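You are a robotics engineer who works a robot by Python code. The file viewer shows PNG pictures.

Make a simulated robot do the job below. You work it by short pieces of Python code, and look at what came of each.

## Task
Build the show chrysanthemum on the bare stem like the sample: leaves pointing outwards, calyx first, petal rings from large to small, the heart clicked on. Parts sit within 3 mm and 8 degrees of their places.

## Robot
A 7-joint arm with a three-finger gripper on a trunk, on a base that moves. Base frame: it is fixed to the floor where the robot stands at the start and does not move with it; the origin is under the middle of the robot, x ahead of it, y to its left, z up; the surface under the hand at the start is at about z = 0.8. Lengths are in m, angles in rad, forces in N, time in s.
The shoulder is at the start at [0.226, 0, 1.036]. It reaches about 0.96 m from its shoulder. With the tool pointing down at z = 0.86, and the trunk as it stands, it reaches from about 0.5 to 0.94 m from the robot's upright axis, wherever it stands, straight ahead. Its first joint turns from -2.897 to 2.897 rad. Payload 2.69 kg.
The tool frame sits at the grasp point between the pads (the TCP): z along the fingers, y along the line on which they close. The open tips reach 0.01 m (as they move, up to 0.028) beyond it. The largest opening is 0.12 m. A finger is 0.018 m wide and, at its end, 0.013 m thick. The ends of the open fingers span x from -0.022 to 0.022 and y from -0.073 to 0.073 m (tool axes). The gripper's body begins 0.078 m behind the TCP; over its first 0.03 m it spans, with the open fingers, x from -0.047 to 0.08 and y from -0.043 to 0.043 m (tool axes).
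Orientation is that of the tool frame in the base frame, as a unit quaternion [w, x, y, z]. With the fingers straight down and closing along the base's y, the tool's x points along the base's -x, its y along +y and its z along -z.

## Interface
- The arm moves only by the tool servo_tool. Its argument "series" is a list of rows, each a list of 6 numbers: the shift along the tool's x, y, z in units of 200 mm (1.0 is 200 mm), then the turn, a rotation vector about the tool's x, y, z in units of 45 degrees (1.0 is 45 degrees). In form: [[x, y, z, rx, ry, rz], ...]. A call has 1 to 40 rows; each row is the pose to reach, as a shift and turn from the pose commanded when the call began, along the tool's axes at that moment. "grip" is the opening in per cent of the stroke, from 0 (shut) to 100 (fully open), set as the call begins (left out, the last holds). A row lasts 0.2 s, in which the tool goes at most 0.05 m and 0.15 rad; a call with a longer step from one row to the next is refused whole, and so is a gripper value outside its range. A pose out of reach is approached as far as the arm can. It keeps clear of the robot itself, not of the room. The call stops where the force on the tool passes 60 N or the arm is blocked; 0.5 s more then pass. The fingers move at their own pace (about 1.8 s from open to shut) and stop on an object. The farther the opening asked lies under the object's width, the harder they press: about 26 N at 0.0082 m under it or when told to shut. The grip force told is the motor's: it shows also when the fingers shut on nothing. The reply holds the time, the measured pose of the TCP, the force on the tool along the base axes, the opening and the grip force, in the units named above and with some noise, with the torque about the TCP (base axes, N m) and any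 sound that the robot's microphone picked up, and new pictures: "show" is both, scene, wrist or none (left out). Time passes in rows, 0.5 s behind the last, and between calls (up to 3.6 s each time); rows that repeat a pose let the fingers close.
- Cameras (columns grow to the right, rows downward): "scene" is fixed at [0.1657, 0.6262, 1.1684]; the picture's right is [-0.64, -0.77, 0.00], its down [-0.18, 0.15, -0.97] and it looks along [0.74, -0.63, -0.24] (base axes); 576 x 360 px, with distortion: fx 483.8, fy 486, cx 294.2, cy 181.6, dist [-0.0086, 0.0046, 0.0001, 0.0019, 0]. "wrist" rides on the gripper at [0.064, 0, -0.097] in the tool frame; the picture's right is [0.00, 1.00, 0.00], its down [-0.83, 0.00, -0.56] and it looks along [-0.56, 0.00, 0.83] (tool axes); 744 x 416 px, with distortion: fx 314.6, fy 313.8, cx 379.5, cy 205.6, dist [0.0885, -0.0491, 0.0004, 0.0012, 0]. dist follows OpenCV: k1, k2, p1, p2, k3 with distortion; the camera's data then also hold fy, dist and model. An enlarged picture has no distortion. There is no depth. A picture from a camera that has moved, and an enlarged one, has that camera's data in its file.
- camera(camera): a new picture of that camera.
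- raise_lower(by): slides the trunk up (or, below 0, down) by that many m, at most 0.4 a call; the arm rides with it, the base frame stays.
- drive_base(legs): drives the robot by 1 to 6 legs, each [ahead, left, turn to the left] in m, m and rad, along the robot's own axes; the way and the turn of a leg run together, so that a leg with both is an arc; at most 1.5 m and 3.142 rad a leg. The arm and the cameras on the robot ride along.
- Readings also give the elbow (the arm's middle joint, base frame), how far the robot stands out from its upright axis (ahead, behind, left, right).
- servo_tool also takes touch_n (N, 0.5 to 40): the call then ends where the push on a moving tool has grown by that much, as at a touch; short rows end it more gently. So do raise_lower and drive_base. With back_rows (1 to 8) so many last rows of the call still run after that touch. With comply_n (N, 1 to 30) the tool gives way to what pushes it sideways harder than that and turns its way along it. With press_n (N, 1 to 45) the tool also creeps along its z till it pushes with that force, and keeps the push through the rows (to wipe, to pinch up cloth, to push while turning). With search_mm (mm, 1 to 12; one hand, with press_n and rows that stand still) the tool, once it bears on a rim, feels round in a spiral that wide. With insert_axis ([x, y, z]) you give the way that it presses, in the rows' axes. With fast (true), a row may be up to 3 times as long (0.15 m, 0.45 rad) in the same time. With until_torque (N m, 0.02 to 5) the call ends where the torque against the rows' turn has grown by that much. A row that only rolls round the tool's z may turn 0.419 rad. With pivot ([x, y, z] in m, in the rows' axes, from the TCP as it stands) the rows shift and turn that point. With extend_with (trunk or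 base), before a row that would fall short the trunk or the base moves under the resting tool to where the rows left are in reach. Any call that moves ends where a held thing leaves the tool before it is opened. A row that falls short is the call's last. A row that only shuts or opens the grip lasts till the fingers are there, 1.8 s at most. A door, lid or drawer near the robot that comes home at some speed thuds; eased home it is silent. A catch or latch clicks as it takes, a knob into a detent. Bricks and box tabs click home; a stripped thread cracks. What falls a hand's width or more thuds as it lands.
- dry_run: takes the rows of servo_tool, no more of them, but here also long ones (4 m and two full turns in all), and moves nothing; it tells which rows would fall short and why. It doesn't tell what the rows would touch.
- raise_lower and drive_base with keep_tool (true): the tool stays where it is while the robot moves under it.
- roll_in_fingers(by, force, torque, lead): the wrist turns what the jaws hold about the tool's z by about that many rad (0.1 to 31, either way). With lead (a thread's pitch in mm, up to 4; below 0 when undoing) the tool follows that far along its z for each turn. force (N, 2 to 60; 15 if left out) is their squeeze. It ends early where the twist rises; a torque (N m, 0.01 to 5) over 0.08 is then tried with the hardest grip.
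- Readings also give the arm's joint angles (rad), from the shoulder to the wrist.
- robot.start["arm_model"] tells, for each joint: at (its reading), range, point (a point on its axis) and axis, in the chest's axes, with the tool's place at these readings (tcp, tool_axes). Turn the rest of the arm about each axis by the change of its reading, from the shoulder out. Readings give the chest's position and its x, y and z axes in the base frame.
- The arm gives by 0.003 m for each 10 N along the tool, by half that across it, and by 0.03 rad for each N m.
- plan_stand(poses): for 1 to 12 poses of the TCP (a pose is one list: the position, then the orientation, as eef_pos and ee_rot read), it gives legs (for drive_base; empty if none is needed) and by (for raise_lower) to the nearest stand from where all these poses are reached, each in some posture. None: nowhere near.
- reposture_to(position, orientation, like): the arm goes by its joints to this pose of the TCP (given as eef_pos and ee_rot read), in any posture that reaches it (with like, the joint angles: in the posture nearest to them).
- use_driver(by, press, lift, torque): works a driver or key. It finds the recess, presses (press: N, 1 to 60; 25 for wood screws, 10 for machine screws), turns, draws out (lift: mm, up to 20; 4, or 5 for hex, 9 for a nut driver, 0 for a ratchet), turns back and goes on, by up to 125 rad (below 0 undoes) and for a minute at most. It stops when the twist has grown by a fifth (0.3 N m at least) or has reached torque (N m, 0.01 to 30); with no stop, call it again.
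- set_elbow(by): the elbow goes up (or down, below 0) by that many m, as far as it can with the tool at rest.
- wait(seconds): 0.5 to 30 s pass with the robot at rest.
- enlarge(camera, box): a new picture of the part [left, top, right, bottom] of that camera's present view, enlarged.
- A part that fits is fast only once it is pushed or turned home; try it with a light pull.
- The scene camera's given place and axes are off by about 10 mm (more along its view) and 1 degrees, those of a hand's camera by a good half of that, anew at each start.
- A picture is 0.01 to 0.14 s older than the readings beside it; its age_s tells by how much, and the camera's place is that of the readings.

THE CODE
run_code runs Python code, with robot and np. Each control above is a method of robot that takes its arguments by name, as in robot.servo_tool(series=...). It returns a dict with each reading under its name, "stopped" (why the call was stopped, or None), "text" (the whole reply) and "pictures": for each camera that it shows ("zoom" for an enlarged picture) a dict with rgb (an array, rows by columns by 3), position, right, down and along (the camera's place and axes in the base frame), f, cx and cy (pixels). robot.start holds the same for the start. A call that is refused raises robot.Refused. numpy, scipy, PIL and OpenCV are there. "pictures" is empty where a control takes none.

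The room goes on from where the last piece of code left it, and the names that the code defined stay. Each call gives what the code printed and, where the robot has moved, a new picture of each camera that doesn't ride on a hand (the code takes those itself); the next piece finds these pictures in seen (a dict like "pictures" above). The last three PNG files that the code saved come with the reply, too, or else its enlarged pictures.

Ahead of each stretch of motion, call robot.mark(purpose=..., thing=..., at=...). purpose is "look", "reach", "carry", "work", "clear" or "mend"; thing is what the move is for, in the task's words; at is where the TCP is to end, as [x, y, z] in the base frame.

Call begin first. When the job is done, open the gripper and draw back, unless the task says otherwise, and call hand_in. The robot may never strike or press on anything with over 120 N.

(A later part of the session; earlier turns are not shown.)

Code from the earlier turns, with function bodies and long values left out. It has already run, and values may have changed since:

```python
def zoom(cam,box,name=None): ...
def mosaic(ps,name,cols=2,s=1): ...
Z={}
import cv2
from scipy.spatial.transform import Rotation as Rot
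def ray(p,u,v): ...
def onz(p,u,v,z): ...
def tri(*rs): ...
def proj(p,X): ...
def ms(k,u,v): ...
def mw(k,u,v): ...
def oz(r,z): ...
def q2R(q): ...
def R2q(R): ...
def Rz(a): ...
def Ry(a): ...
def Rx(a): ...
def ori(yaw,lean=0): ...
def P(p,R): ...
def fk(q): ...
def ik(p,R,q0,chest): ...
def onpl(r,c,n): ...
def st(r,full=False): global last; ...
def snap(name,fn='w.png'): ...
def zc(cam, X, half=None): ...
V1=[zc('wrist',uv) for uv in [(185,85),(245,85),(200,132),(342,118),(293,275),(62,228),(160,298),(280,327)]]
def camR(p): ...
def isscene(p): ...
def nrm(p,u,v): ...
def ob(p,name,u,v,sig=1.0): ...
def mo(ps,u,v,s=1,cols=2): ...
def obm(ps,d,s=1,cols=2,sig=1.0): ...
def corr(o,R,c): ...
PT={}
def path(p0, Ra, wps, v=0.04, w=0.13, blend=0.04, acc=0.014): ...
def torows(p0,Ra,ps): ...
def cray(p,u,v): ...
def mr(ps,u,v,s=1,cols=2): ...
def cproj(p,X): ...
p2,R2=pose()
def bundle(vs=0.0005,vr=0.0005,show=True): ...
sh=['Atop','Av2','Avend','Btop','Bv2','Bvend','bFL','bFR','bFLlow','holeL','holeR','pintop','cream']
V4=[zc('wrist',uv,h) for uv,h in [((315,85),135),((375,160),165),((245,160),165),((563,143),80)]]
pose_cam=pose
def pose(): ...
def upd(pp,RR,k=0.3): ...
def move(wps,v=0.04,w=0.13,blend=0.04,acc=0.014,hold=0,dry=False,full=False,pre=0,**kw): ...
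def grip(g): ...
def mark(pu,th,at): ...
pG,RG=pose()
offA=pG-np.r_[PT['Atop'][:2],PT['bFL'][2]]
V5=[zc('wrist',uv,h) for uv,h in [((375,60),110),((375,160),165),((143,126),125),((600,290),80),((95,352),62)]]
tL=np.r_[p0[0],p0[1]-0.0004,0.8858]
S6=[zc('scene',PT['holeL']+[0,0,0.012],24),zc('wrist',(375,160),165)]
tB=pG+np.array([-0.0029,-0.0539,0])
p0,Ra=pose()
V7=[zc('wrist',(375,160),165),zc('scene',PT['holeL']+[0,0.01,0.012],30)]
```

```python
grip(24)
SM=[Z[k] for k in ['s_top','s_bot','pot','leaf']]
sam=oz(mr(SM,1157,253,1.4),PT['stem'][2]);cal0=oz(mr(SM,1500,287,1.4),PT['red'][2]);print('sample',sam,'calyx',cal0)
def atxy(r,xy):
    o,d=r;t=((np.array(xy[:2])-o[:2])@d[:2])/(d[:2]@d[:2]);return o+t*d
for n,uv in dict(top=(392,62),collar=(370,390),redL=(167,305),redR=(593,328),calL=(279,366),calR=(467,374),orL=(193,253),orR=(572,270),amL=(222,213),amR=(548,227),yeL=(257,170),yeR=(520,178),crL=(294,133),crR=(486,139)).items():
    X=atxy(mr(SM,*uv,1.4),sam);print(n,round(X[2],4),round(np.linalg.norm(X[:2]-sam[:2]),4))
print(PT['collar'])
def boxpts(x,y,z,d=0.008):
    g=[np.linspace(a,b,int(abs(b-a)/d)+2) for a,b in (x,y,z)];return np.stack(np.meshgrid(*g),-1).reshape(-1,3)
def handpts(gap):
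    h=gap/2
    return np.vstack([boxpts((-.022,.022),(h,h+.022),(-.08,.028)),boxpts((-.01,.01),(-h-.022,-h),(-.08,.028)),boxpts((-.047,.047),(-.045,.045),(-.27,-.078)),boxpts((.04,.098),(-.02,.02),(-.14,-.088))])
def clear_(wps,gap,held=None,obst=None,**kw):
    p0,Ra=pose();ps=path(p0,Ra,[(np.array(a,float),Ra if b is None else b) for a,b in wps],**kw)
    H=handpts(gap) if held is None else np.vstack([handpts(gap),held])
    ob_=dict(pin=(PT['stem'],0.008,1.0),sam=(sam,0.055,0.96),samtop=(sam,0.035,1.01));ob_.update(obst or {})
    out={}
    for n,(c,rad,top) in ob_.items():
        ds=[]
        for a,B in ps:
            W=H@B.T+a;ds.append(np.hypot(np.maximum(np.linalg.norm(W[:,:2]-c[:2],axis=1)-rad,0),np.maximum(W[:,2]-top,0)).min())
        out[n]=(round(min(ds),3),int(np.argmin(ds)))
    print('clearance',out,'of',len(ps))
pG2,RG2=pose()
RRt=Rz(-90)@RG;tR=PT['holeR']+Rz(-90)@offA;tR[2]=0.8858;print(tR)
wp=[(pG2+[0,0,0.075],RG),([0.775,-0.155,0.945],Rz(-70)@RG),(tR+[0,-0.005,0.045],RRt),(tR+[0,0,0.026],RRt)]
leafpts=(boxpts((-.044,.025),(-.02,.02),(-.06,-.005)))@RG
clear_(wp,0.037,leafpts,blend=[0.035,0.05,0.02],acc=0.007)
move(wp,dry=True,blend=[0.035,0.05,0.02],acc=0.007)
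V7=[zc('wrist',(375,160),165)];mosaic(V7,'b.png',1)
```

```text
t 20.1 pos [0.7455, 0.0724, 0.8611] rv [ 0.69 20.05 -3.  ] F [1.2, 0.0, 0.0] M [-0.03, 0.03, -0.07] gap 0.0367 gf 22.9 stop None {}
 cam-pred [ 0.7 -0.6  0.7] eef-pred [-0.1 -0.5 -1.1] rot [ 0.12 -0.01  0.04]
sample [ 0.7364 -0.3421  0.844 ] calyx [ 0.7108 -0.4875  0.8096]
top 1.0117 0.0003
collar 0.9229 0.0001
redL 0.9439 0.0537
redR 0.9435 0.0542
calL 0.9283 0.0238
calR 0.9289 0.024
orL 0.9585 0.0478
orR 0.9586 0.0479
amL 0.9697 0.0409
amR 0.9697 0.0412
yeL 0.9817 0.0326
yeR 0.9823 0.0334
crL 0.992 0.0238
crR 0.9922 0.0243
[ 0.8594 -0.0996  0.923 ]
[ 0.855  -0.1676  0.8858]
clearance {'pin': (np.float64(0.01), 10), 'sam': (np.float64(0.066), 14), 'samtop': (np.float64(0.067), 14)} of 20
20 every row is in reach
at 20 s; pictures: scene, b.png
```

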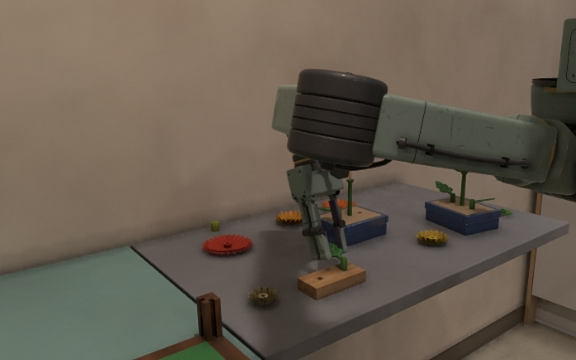

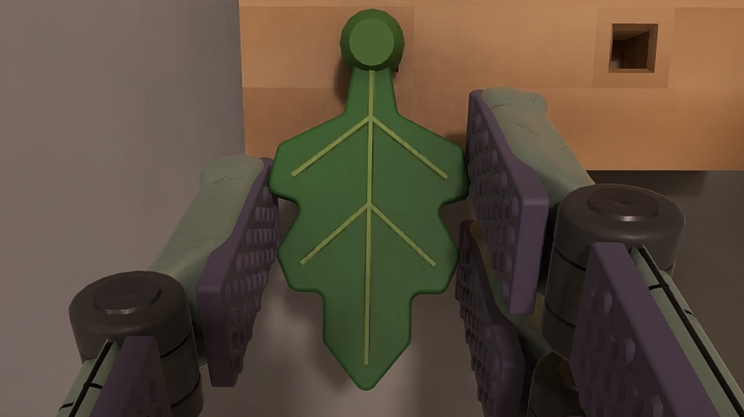

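```python
wp=[(pG2+[0,0,0.075],RG2),([0.76,-0.17,0.945],Rz(-75)@RG),(tR+[0,-0.003,0.045],RRt),(tR+[0,0,0.026],RRt)]
clear_(wp,0.037,leafpts,blend=[0.035,0.05,0.02],acc=0.007)
mark('carry','leaf',tR)
r=move(wp,blend=[0.035,0.05,0.02],acc=0.007,hold=1)
snap('v8');V8=[zc('wrist',(375,60),110),zc('wrist',(375,160),165)];mosaic(V8,'a.png')
S8=[zc('scene',PT['holeR']+[0,0,0.022],30),zc('scene',PT['holeL']+[0,0.01,0.012],30)];mosaic(S8,'b.png',2,1.4)
```

```text
clearance {'pin': (np.float64(0.016), 19), 'sam': (np.float64(0.058), 14), 'samtop': (np.float64(0.056), 14)} of 20
t 24.5 pos [0.8539, -0.1672, 0.9108] rv [ 16.49  15.46 -92.23] F [0.0, 0.1, 0.5] M [-0.01, 0.0, -0.02] gap 0.0367 gf 22.7 stop None {}
 cam-pred [-0.2  0.  -0.4] eef-pred [-1.1  0.4 -1. ] rot [ 0.16 -0.04 -0.16]
 rows 21 est [ 0.8548 -0.1676  0.9116] elbow [0.7176, 0.0895, 1.1372] q [-0.543, 1.862, 1.541, 1.84, -1.74, -1.852, 0.349]
at 24 s; pictures: scene, w.png, a.png, b.png
```

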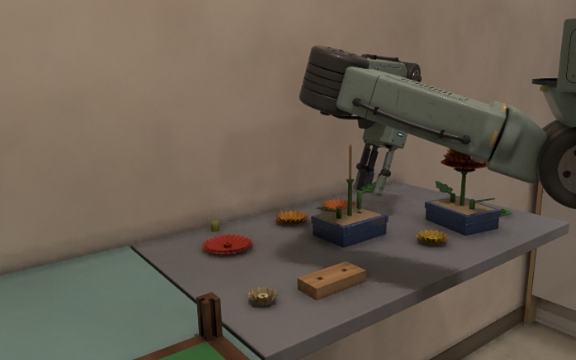

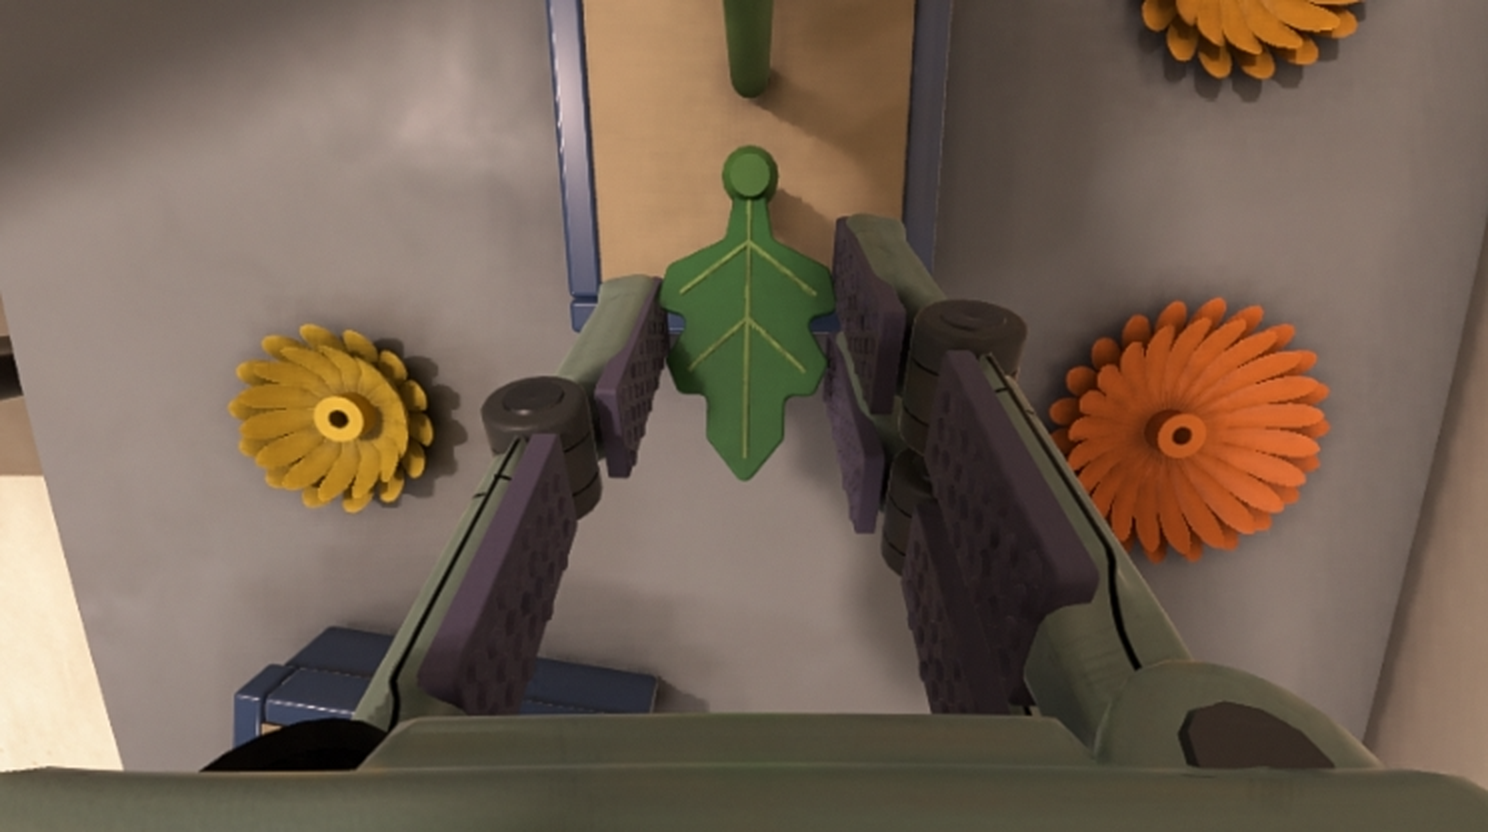

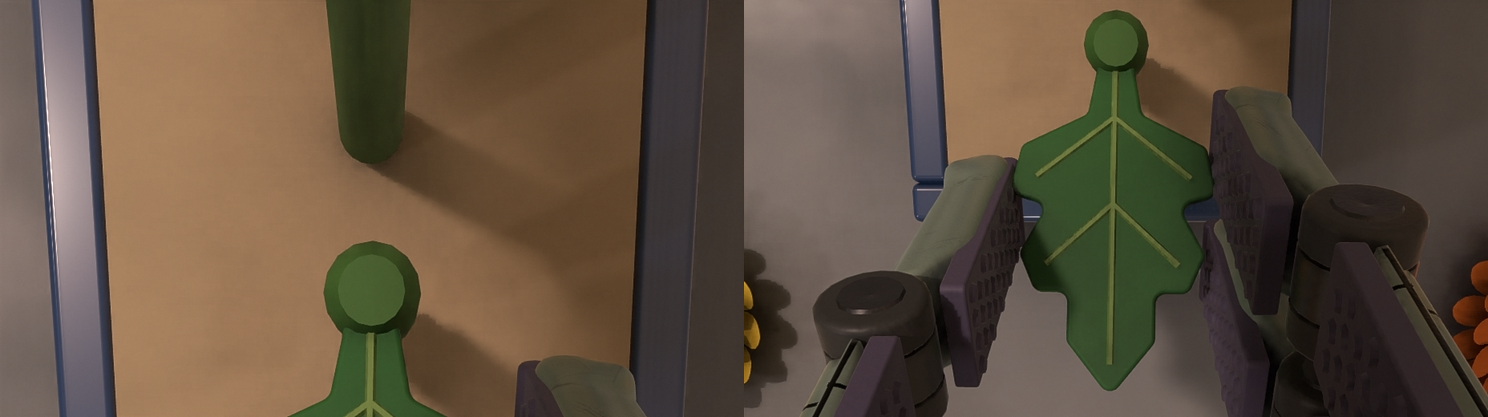

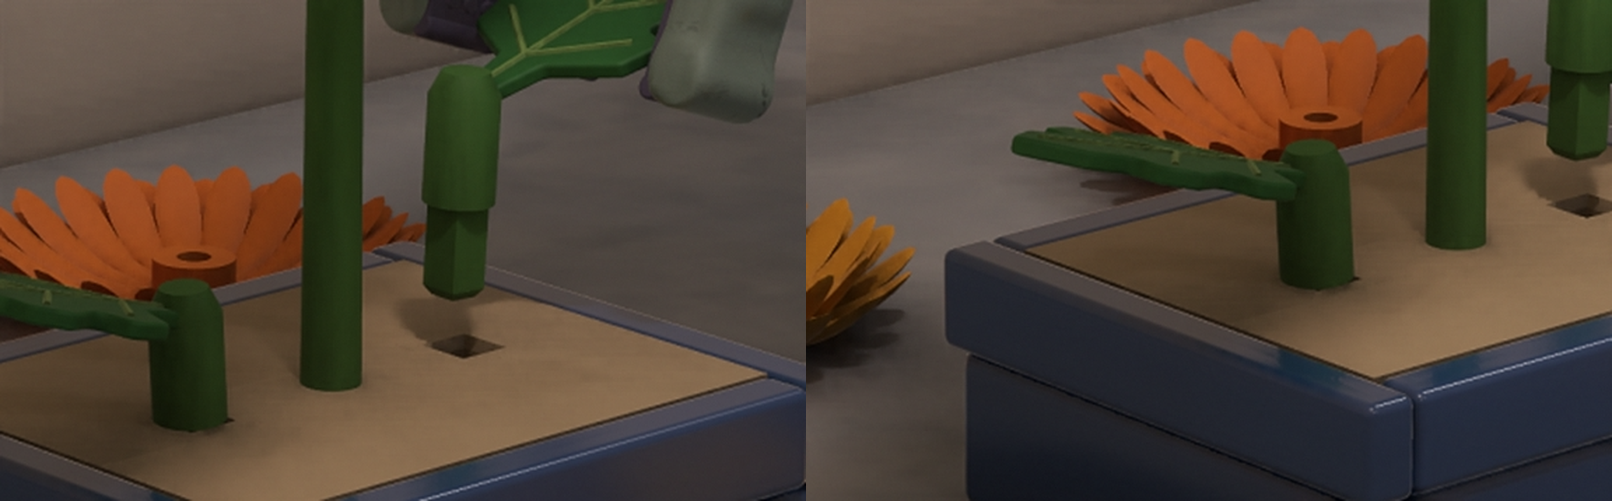

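```python
V8b=[zc('wrist',(170,209),100),zc('wrist',(591,217),130)];mosaic(V8b,'a.png')
ex=Rz(-3.05)@[1,0,0]
tip=onpl(mr(S8,454,292,1.4),PT['holeR'],ex);top=onpl(mr(S8,465,71,1.4),PT['holeR'],ex);hole=onpl(mr(S8,466.5,346.5,1.4),PT['holeR'],ex)
print(tip-hole,top-hole,hole-PT['holeR'])
p0,Ra=pose()
dR=Rz(0.8)@Rot.from_rotvec(-ex*np.radians(1.5)).as_matrix();print(dR@(top-tip))
p1=np.r_[hole[:2],tip[2]]+dR@(p0-tip);R1=dR@Ra
tR=np.r_[p1[:2],0.8858+p1[2]-p0[2]];print(p1-p0)
wp=[(p1+[0,0,-0.004],R1),(tR,R1)]
clear_(wp,0.037)
mark('carry','leaf',tR)
r=move(wp,v=0.003,w=0.02,acc=0.001,blend=0.002,touch_n=5,hold=2)
S9=[zc('scene',PT['holeR']+[0,0,0.012],30),zc('wrist',(375,160),165)];mosaic(S9,'b.png',2,1.1)
```

```text
[0.0002 0.0031 0.01  ] [0.0001 0.0014 0.0472] [-0.     -0.0003 -0.0002]
[-0.     -0.0007  0.0373]
[ 0.0005 -0.0016  0.001 ]
clearance {'pin': (np.float64(0.001), 2), 'sam': (np.float64(0.066), 2), 'samtop': (np.float64(0.072), 2)} of 3
t 27.4 pos [0.8552, -0.1678, 0.887] rv [ 14.89  14.51 -91.16] F [0.7, -0.2, 0.5] M [0.06, 0.04, 0.0] gap 0.0367 gf 23.2 stop None {}
  > mean force: [-0.16, 0.28, 0.18]
 cam-pred [0.1 1.7 2.3] eef-pred [-0.1  1.4  0.2] rot [0.1  0.12 0.27]
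 rows 14 est [ 0.8553 -0.1687  0.8872] elbow [0.7242, 0.0917, 1.1236] q [-0.552, 1.819, 1.562, 1.854, -1.709, -1.819, 0.323]
at 27 s; pictures: scene, a.png, b.png
```

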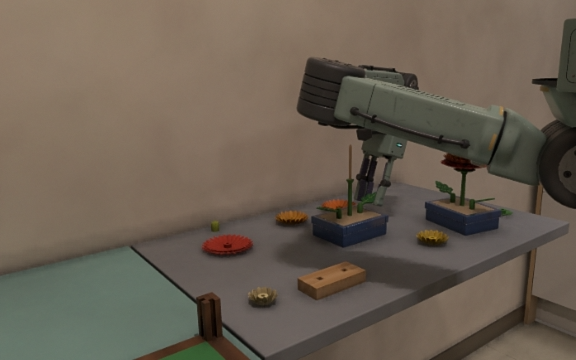

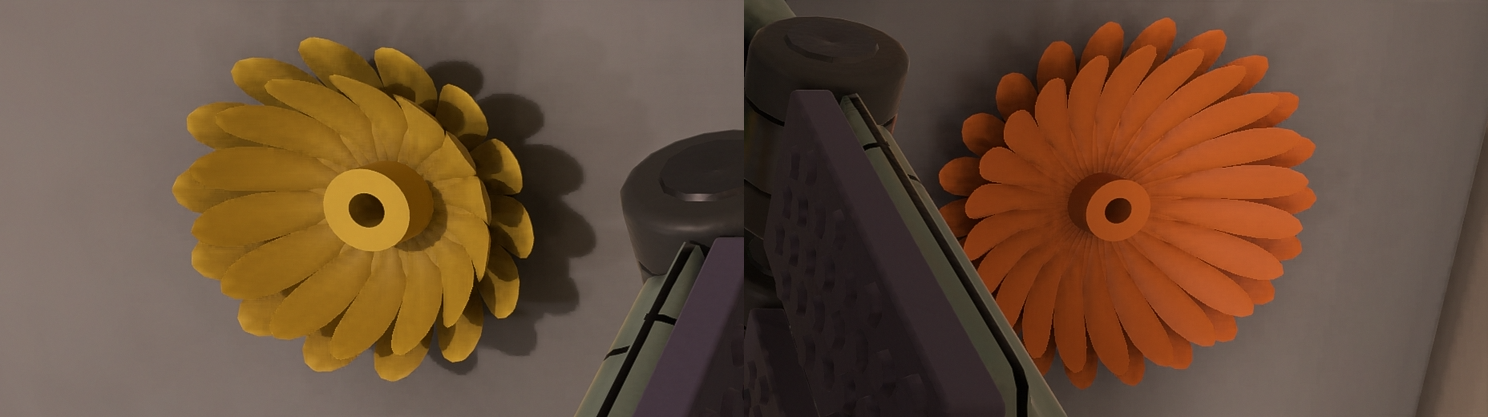

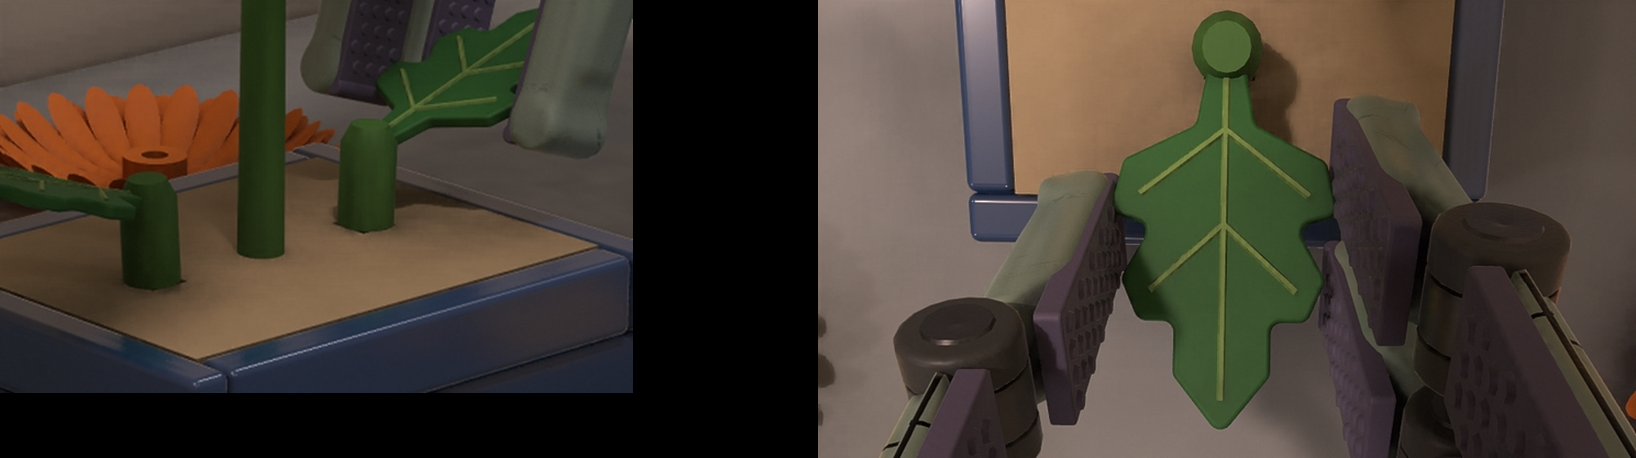

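```python
obm(V8b,dict(yellow=(366.5,210),orange=(1118.5,210.5)));obm(V8,dict(stem=(371.5,130.5)),sig=1.5)
p0,Ra=pose()
mark('clear','leaf',p0+[0,-0.01,0.05])
grip(40)
mark('reach','calyx',[cal0[0],cal0[1],0.835])
r=st(robot.set_elbow(by=0.09),True);upd(p0,Ra)
bundle(0.0007,0.002,show=['pintop','heart','amber','red','orange','yellow','cream','bFLlow'])
cal0=oz(mr(SM,1500,287,1.4),PT['red'][2]);print(cal0)
RC=ori(-20)
wp=[(p0+[0,-0.008,0.09],Ra),([0.85,-0.44,0.98],ori(-45,5)),([cal0[0],cal0[1],0.95],RC),([cal0[0],cal0[1],0.895],RC)]
clear_(wp,0.06,blend=[0.05,0.07,0.04],acc=0.01)
wp2=[(p0+[0,-0.01,0.19],ori(-80,15)),([cal0[0],cal0[1],1.07],RC),([cal0[0],cal0[1],0.895],RC)]
clear_(wp2,0.06,blend=[0.09,0.09],acc=0.01)
move(wp,dry=True);move(wp2,dry=True)
```

```text
t 28.2 pos [0.8552, -0.1678, 0.887] rv [ 14.89  14.51 -91.16] F [0.1, -0.8, -0.3] M [-0.01, 0.0, 0.01] gap 0.048 gf 0.1 stop None {}
 cam-pred [0.1 1.3 1.8] eef-pred [-0.1  0.9 -0.2] rot [0.07 0.08 0.19]
time_s: 29.5
eef_pos: [0.8549, -0.1669, 0.8857]
ee_rot: [-0.113, 0.71, 0.685, 0.116]
contact_force: [0.5, 0.8, 0.7]
moment: [0.01, 0.02, 0.0]
finger_gap: 0.0474
gripper_force: 0.0
joint angles: [-0.511, 2.126, 1.817, 1.855, -1.936, -1.515, 0.4]
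elbow: [0.6931, 0.0635, 1.2207]
trunk travel left (down, up): [-0.613, 0.0]
robot x, y, heading: [0.1827, -0.0591, 0.001]
stands out: [0.72, 0.306, 0.306, 0.306]
chest position: [0.3054, -0.0591, 1.0367]
chest axes: [[1.0, 0.0017, 0.0], [-0.0017, 1.0, 0.0], [0.0, 0.0, 1.0]]
 cam-pred [-0.5  2.7  0.7] eef-pred [-0.4  1.8 -1.5] rot [0.1  0.06 0.21]
rms 0.43741103980028195 cost 32.14767125505602 
scene [-0.0069  0.0027 -0.0082 -0.0008 -0.0032  0.0161] [0.0015 0.0016 0.0018 0.001  0.0018 0.0011] 
wrist [ 0.0023  0.0057 -0.003   0.0046  0.0046  0.0028] [0.0004 0.0008 0.0013 0.0018 0.0013 0.0019]
[('Btop', array([0.7221, 0.1265, 0.9741]), array([1. , 2.6]))]
[0.45   0.3185 1.1296] [-0.0004  0.0004  0.      0.0005 -0.0005 -0.0005]
[0.6299 0.2596 1.1293] [ 0.0003 -0.     -0.0004  0.0016 -0.0002 -0.0008]
[0.7182 0.1233 1.015 ] [-0.0005 -0.0003  0.0004 -0.0012  0.0004  0.0003]
[0.7221 0.1265 0.9741] [ 0.0005 -0.0005  0.0007  0.0012  0.0009  0.001 ]
[ 0.8619 -0.0586  1.0235] [ 0.0001  0.0004 -0.0006 -0.0019 -0.0002  0.0001]
[ 0.8554 -0.1408  1.0231] [ 0.0001  0.     -0.0001 -0.0001 -0.0002  0.0002]
pintop [ 0.8592 -0.0998  0.9987] [0.0005 0.0005 0.0014]
heart [1.0869 0.104  0.8187] [0.0011 0.0008 0.0014]
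amber [ 1.0112 -0.0617  0.8094] [0.0008 0.0007 0.0013]
red [0.9752 0.1415 0.8094] [0.0008 0.0006 0.0013]
orange [ 1.0045 -0.2152  0.8094] [0.001  0.0008 0.0013]
yellow [ 0.7112 -0.1927  0.8094] [0.0007 0.0007 0.0013]
cream [0.739  0.225  0.8094] [0.0005 0.0004 0.0013]
bFLlow [0.6852 0.1589 0.7988] [0.0005 0.0004 0.0013]
[ 0.7098 -0.4863  0.8094]
clearance {'pin': (np.float64(0.006), 0), 'sam': (np.float64(0.008), 7), 'samtop': (np.float64(0.028), 7)} of 18
clearance {'pin': (np.float64(0.006), 0), 'sam': (np.float64(0.038), 18), 'samtop': (np.float64(0.032), 12)} of 20
16 every row is in reach
20 every row is in reach
at 29 s; pictures: scene
```

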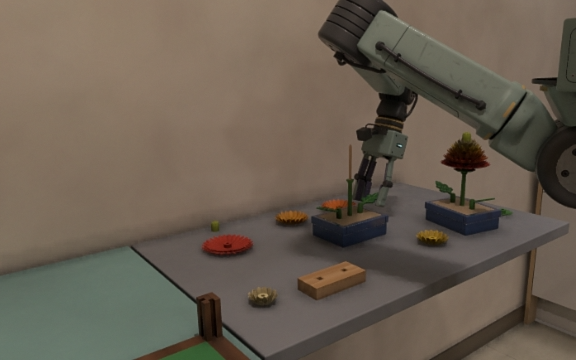

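```python
RC=ori(0);p0,Ra=pose()
wp2=[(p0+[0,-0.02,0.195],ori(-82,20)),([cal0[0],cal0[1],1.08],RC),([cal0[0],cal0[1],0.885],RC)]
clear_(wp2,0.06,blend=[0.09,0.09],acc=0.01)
r=move(wp2,blend=[0.09,0.09],acc=0.01,grip=50,hold=1)
snap('v10');V10=[zc('wrist',cal0,90)];S10=[zc('scene',cal0+[0,0,0.025])];mosaic(V10+S10,'a.png')
```

```text
clearance {'pin': (np.float64(0.006), 0), 'sam': (np.float64(0.037), 18), 'samtop': (np.float64(0.038), 10)} of 23
t 34.5 pos [0.7086, -0.4868, 0.8856] rv [-0.11 -0.34 -0.11] F [0.6, -0.3, -0.5] M [0.0, -0.02, -0.01] gap 0.0596 gf 0.1 stop None {}
 cam-pred [-1.2  0.3 -0.7] eef-pred [-1.2 -0.5  0.6] rot [-0.1  -0.29 -0.18]
 rows 24 est [ 0.7094 -0.4863  0.885 ] elbow [0.7485, -0.1266, 1.1264] q [0.094, 1.82, 1.58, 1.696, -1.812, -1.531, -1.778]
at 34 s; pictures: scene, w.png, a.png
```

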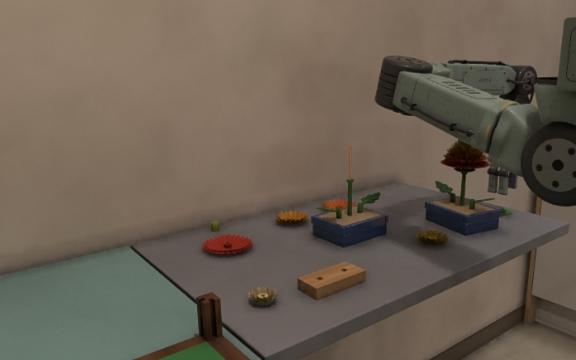

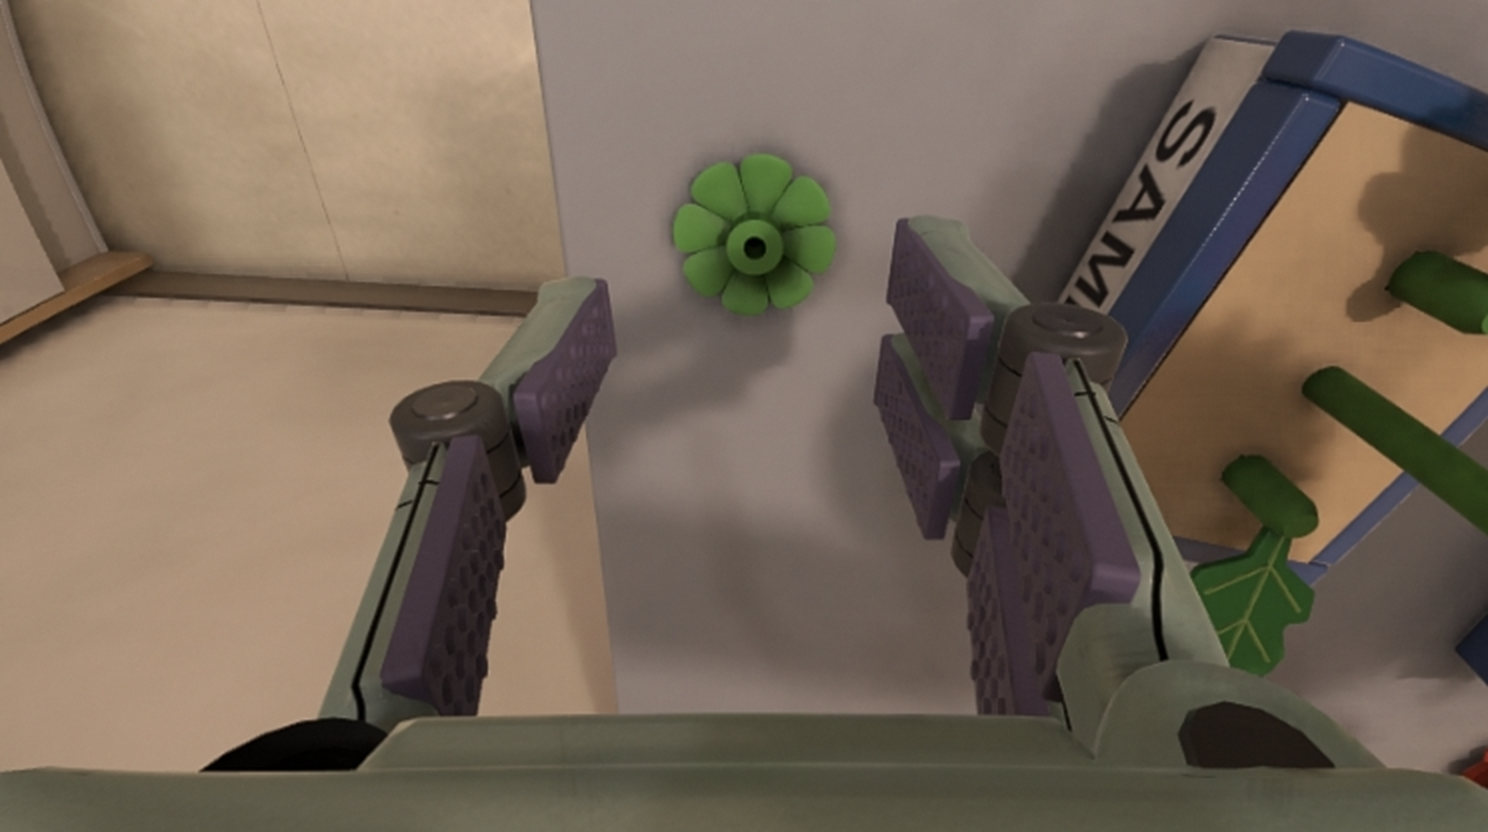

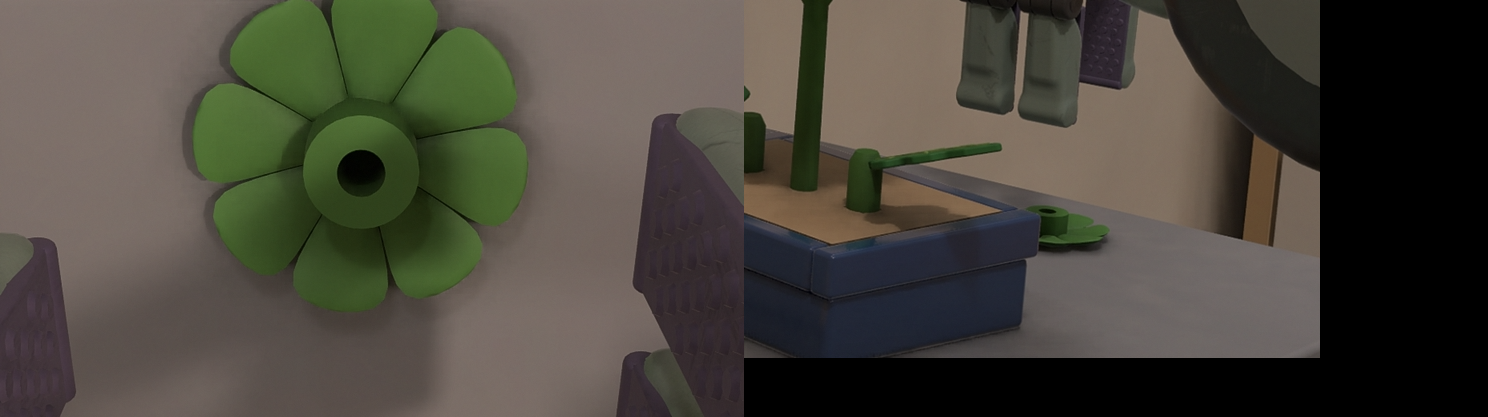

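```python
obm(V10,dict(calyx=(361,173)));obm(SM,dict(calyx=(1500,287)),1.4)
bundle(0.0007,0.002,show=['pintop','calyx','bFLlow'])
_,_,J=fk(last['joint angles']);ch=np.array(last['chest position']);J=[j+ch for j in J];print(np.array(J))
z1=zoom('scene',[400,45,560,165]);im=z1['rgb'].copy()
for t in np.linspace(0,1,9):
    u,v=cproj(z1,J[3]+(J[5]-J[3])*t);cv2.circle(im,(int(u),int(v)),2,(255,0,0),-1)
    u,v=cproj(z1,J[3]+(J[5]-J[3])*t+[0,0,0.05]);cv2.circle(im,(int(u),int(v)),2,(255,255,0),-1)
mosaic([im],'a.png',1,2)
p0,Ra=pose_cam()
def totool(r,axis,val):
    p0,Ra=pose_cam();return Ra.T@(onpl(r,p0+Ra[:,axis]*val,Ra[:,axis])-p0)
print('thumb',totool(mr(V10,53,242),0,0.009),totool(mr(V10,74,393),0,-0.009),'fa',totool(mr(V10,655,118),0,0.0215))
for uv in [(303.5,172),(419,172),(337,173),(385,173)]: print(oz(mr(V10,*uv),PT['calyx'][2])-PT['calyx'])
for uv in [(193,135),(528,170)]: print(oz(mr(V10,*uv),PT['calyx'][2]-0.005)-PT['calyx'])
```

```text
rms 0.4357311313567384 cost 32.461564463869486 
scene [-0.0068  0.0027 -0.0077 -0.0008 -0.0033  0.0164] [0.0012 0.0016 0.0017 0.001  0.0013 0.0009] 
wrist [ 0.0022  0.0056 -0.0029  0.0045  0.0047  0.0029] [0.0004 0.0008 0.0013 0.0018 0.0012 0.0015]
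[('Btop', array([0.7221, 0.1265, 0.9741]), array([1. , 2.6]))]
[0.45   0.3185 1.1296] [-0.0004  0.0005  0.0001  0.0005 -0.0004 -0.0004]
[0.6299 0.2596 1.1293] [ 0.0002 -0.     -0.0004  0.0016 -0.0001 -0.0008]
[0.7182 0.1233 1.015 ] [-0.0005 -0.0002  0.0004 -0.0012  0.0005  0.0003]
[0.7221 0.1265 0.9741] [ 0.0006 -0.0005  0.0006  0.0012  0.001   0.001 ]
[ 0.8619 -0.0586  1.0235] [ 0.0003  0.0005 -0.0006 -0.002  -0.0002  0.    ]
[ 0.8554 -0.1408  1.0231] [ 0.0001 -0.0001 -0.0001  0.0001 -0.0003  0.0002]
[ 0.6447 -0.4862  0.9798] [-0.0002 -0.     -0.      0.     -0.0002 -0.0001]
pintop [ 0.8591 -0.0997  0.9985] [0.0005 0.0005 0.0014]
calyx [ 0.7092 -0.4846  0.8095] [0.0008 0.0008 0.0012]
bFLlow [0.6852 0.1589 0.7988] [0.0004 0.0004 0.0012]
[[ 0.4068 -0.0598  1.1376]
 [ 0.4068 -0.0598  1.0376]
 [ 0.511  -0.0697  1.0643]
 [ 0.7509 -0.1277  1.1261]
 [ 0.7599 -0.2478  1.1302]
 [ 0.7081 -0.4869  1.1204]
 [ 0.7085 -0.4869  1.0504]]
thumb [ 0.009  -0.03    0.0265] [-0.009  -0.0302  0.0273] fa [0.0215 0.0307 0.0279]
[-0.0001 -0.0077  0.    ]
[-0.0001  0.0082  0.    ]
[ 0.     -0.0031  0.    ]
[0.     0.0035 0.    ]
[-0.0037 -0.0232 -0.005 ]
[ 0.0014  0.0238 -0.005 ]
at 34 s; pictures: a.png
```

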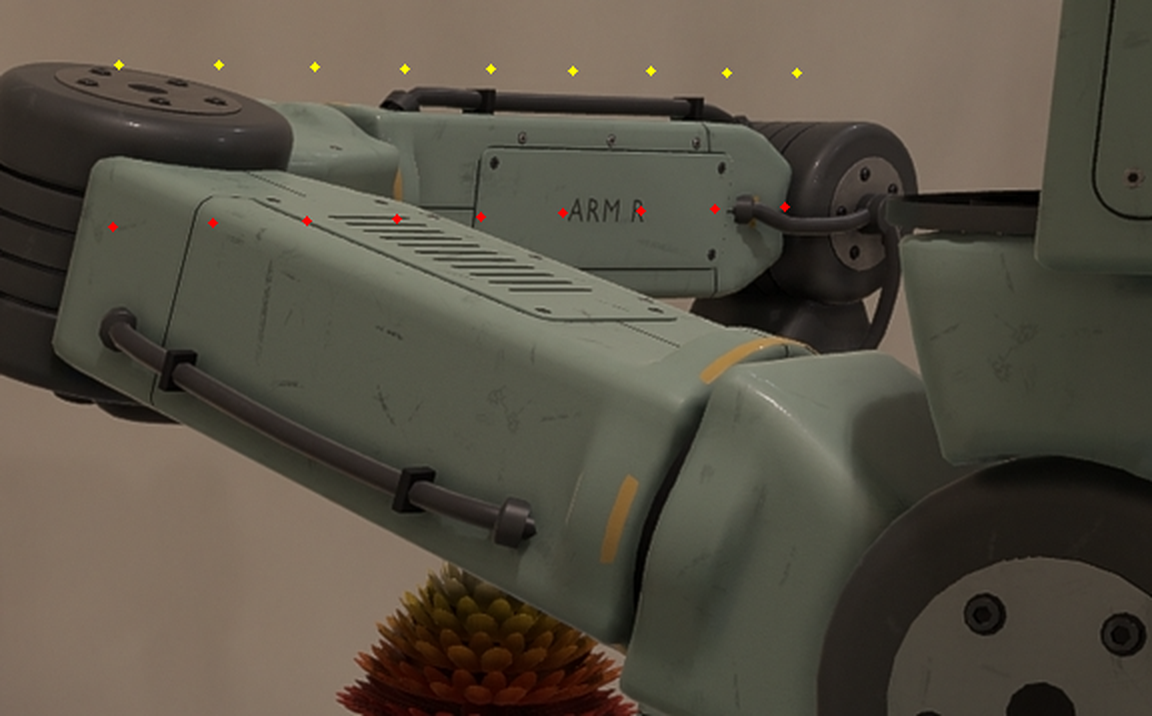

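```python
tC=np.r_[PT['calyx'][:2]+[0.0002,0],0.8328]
mark('reach','calyx',tC)
r=move([(tC+[0,0,0.025],RC),(tC,RC)],v=0.012,acc=0.004,blend=0.01,grip=22,hold=2)
V11=[zc('wrist',(375,160),100)];S11=[zc('scene',PT['calyx']+[0,0,0.005],24)];mosaic(V11+S11,'a.png',2,1.1)
```

```text
t 36.5 pos [0.7084, -0.4851, 0.8348] rv [-0.23 -0.34 -0.11] F [-0.5, -0.7, 4.1] M [0.01, -0.03, 0.01] gap 0.0268 gf 0.1 stop None {}
  > mean force: [-0.26, 0.35, 1.4]
 cam-pred [-0.9 -0.2  1.6] eef-pred [-1.  -0.5  2. ] rot [-0.2  -0.34 -0.15]
 rows 10 est [ 0.7091 -0.4847  0.8333] elbow [0.7538, -0.1264, 1.0999] q [0.096, 1.761, 1.651, 1.721, -1.742, -1.464, -1.796]
at 37 s; pictures: scene, a.png
```

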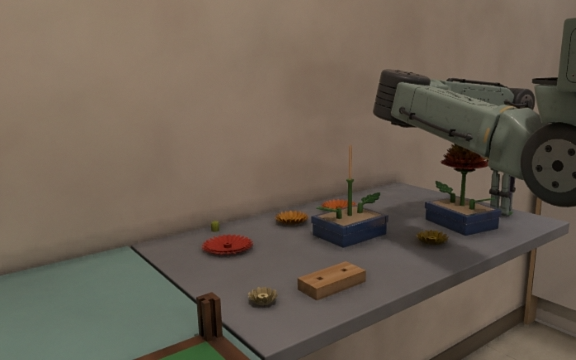

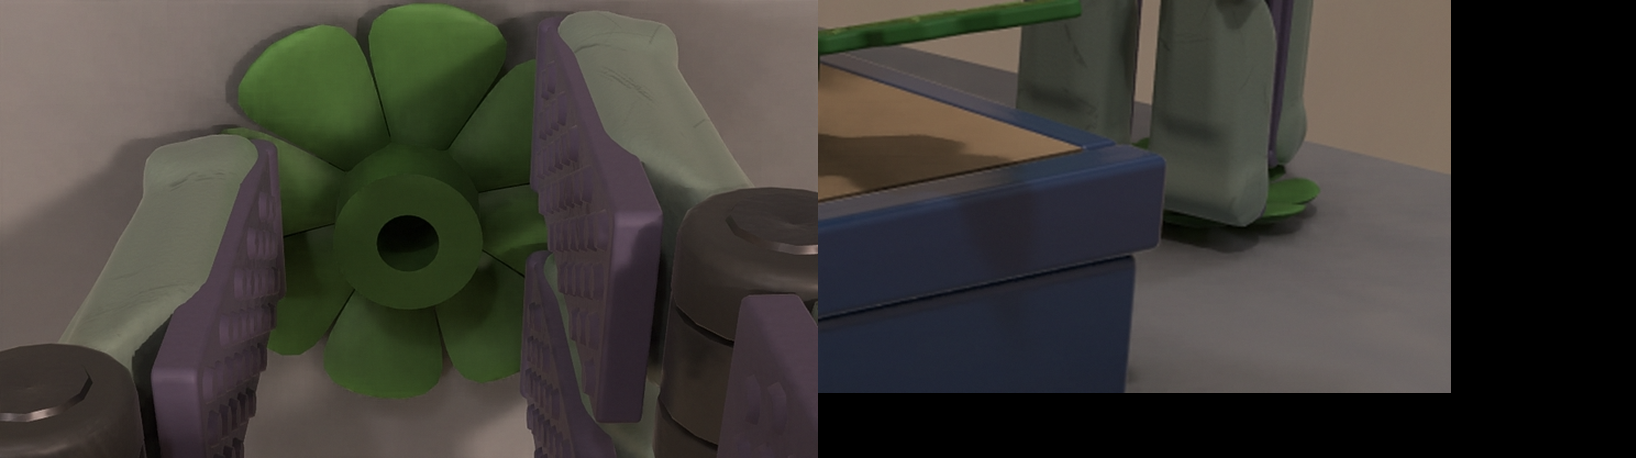

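```python
grip(6)
V12=[zc('wrist',(375,160),100)];S12=[zc('scene',PT['calyx']+[0,0,0.005],24)];mosaic(V12+S12,'a.png',2,1.1)
pCg,RCg=pose()
```

```text
t 37.5 pos [0.7078, -0.4863, 0.8341] rv [ 0.11  0.   -0.11] F [-0.5, 0.0, -0.4] M [0.02, 0.02, 0.0] gap 0.0149 gf 19.7 stop None {}
 cam-pred [-1.4 -0.6  1.2] eef-pred [-1.3 -1.6  0.8] rot [ 0.19  0.1  -0.12]
at 38 s; pictures: scene, a.png
```

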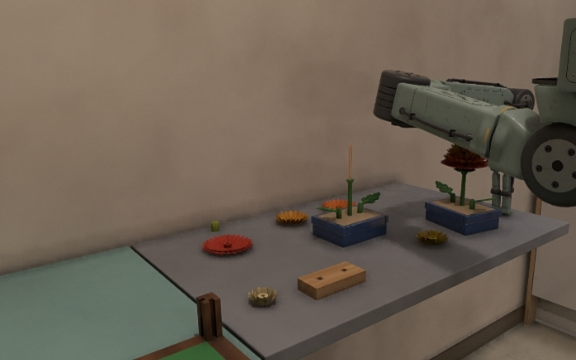

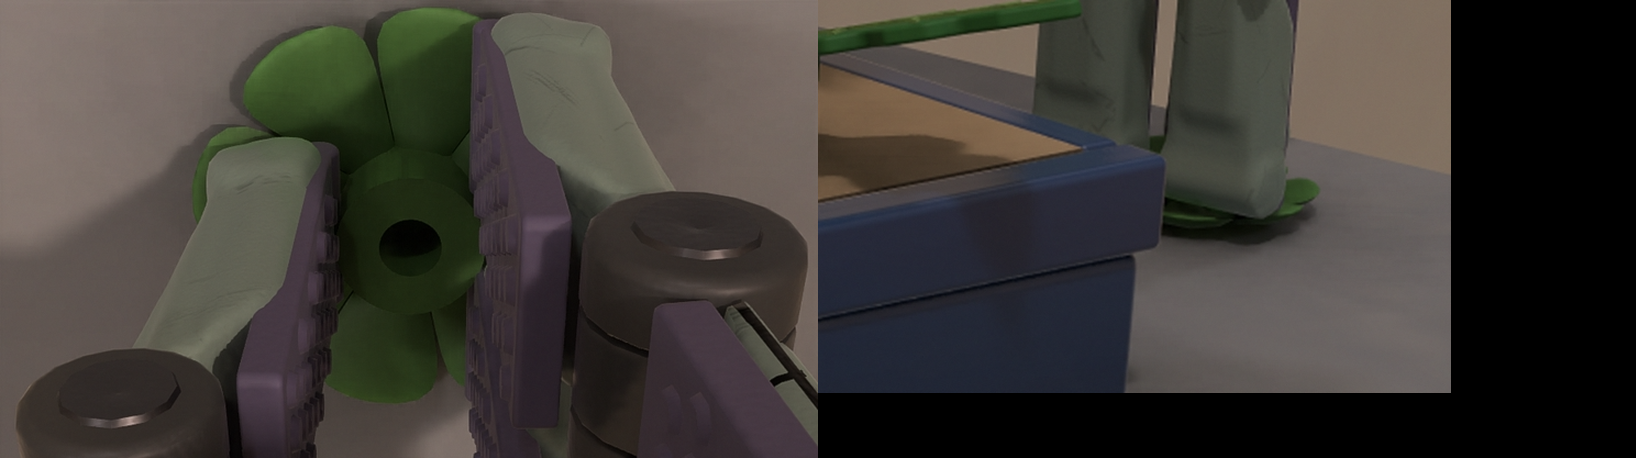

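```python
h=totool(mr(V12,410,247.5,1.1),2,0.0245);print(h)
RP=ori(0);PIN=PT['pintop'].copy()
tP=PIN+[0,0,0.006+0.0108]-RP@h;print(tP)
p0,Ra=pose()
wp=[(np.r_[p0[:2],1.09],Ra),(np.r_[tP[:2],1.09],RP),(tP,RP)]
clear_(wp,0.015,boxpts((-.024,.024),(-.024,.024),(0.025,0.036)),blend=[0.09,0.05],acc=0.008)
mark('carry','calyx',np.r_[tP[:2],0.923+0.0352])
r=move(wp,blend=[0.09,0.05],acc=0.008,hold=1)
snap('v13');V13=[zc('wrist',(375,160),100),zc('wrist',(375,70),120)];S13=[zc('scene',PIN+[0,0,0.005],24)];mosaic(V13+S13,'a.png',2,1.1)
```

```text
[-0.0013  0.0007  0.0245]
[ 0.8578 -0.1004  1.0398]
clearance {'pin': (np.float64(0.004), 21), 'sam': (np.float64(0.043), 0), 'samtop': (np.float64(0.044), 10)} of 22
t 42.3 pos [0.8587, -0.099, 1.0393] rv [ 0.11 -0.11 -0.11] F [-0.1, 0.0, -0.2] M [0.06, 0.02, 0.01] gap 0.0149 gf 18.8 stop None {}
 cam-pred [ 0.   0.7 -1.6] eef-pred [ 0.9  1.4 -0.5] rot [ 0.16 -0.05 -0.18]
 rows 23 est [ 0.8579 -0.1001  1.0395] elbow [0.6509, 0.174, 1.1626] q [-0.855, 1.892, 1.206, 1.763, -1.969, -1.848, -1.018]
at 42 s; pictures: scene, w.png, a.png
```

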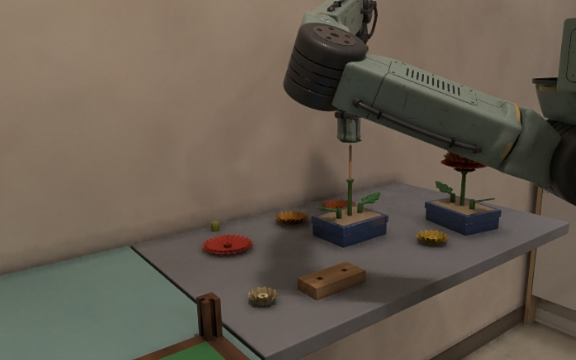

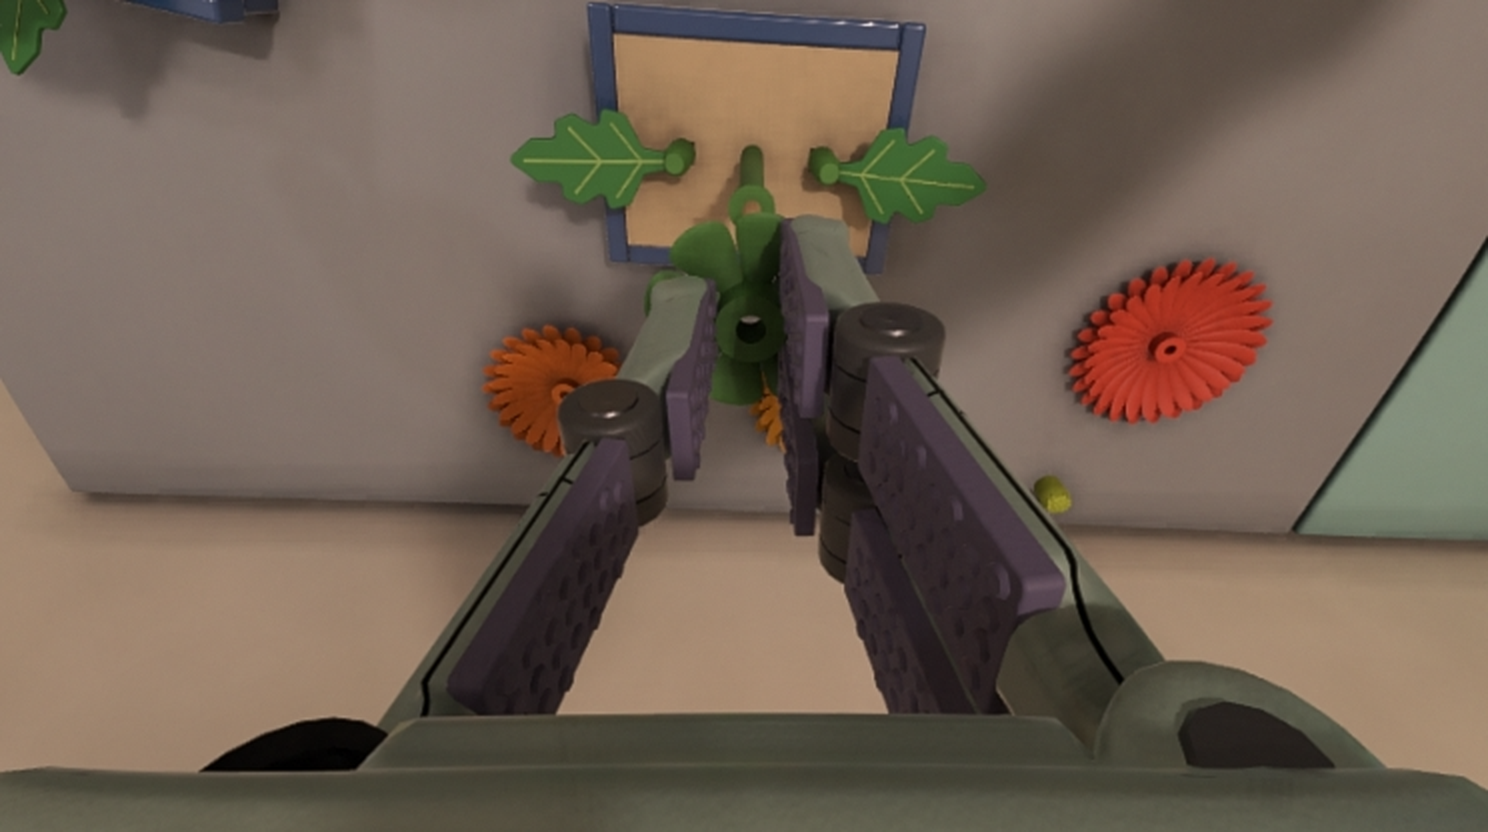

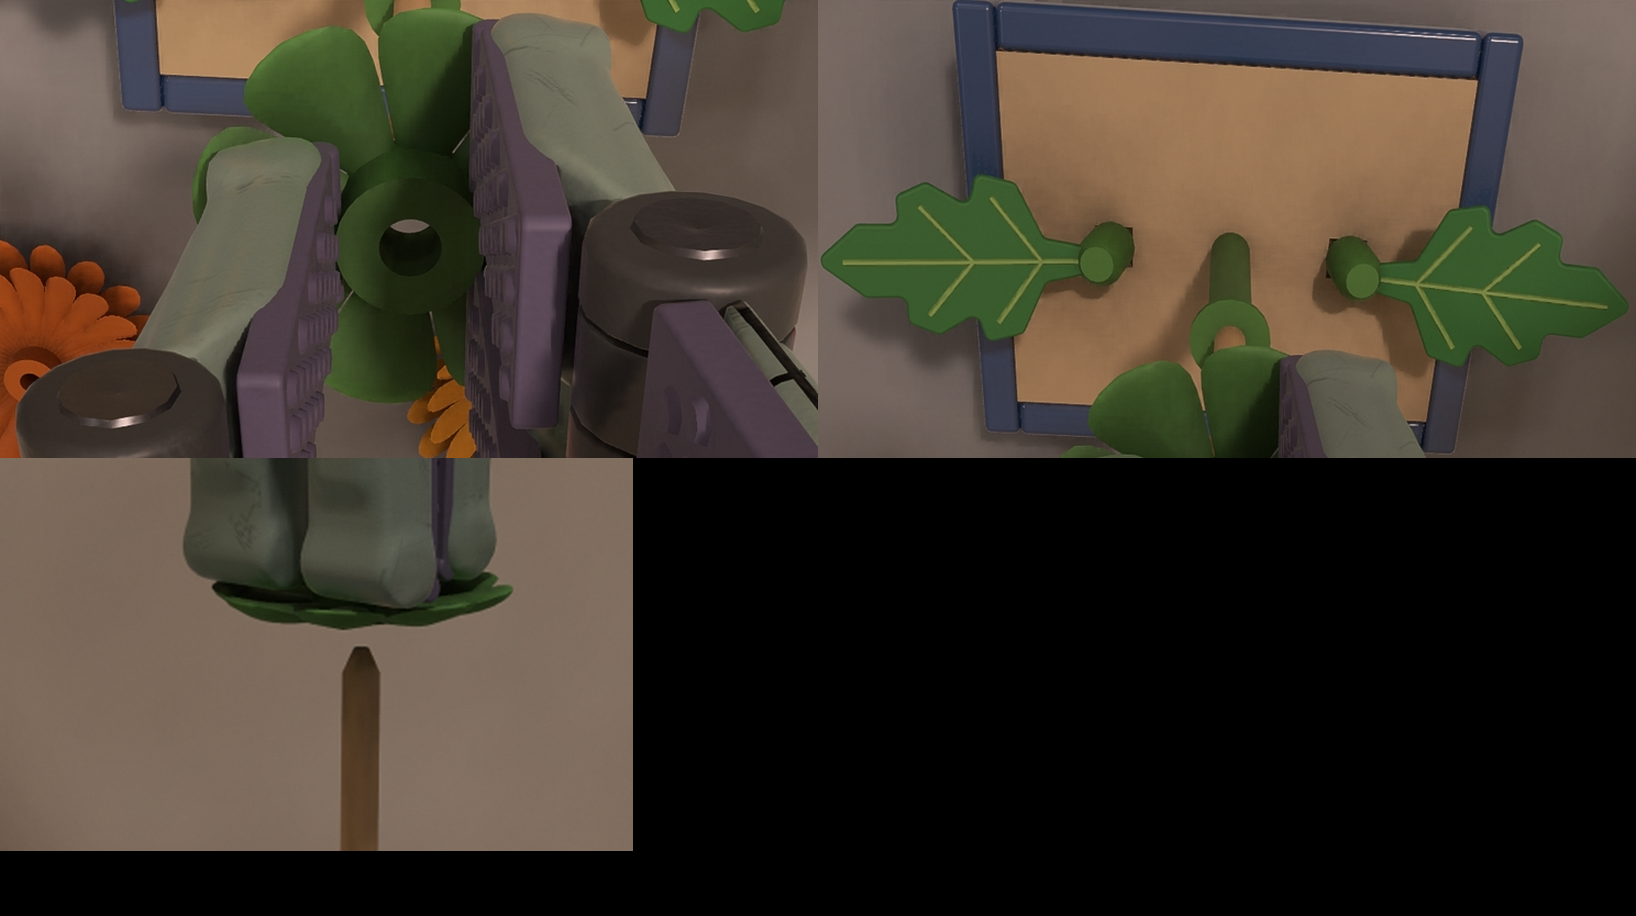

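```python
V13b=[zc('wrist',PT['red'],70)]
p0,Ra=pose();tP=np.r_[p0[:2],0.9585]
r=move([(tP,RP)],v=0.005,acc=0.001,touch_n=4,hold=2)
snap('v14');V14=[zc('wrist',(375,220),170)];S14=[zc('scene',PT['collar']+[0,0,0.005],24)];mosaic(V14+S14+V13b,'a.png',2,1.1)
```

```text
t 45.1 pos [0.8585, -0.1005, 1.0041] rv [ 0.11 -0.11 -0.11] F [0.7, 1.2, -0.8] M [0.04, -0.04, 0.0] gap 0.0144 gf 19.0 stop stopped in row 11: the force on the tool changed by as much as was asked; the commanded pose now lies on the row's line, as far along as the tool got {}
  > stopped in row 11: the force on the tool changed by as much as was asked; the commanded pose now lies on the row's line, as far along as the tool got
 cam-pred [-0.2 -1.1 45.5] eef-pred [ 0.6 -0.4 45.6] rot [ 0.12 -0.06 -0.18]
 rows 24 est [ 0.8581 -0.1009  1.004 ] elbow [0.6515, 0.1794, 1.1445] q [-0.864, 1.84, 1.241, 1.819, -1.92, -1.812, -1.035]
at 45 s; pictures: scene, w.png, a.png
```

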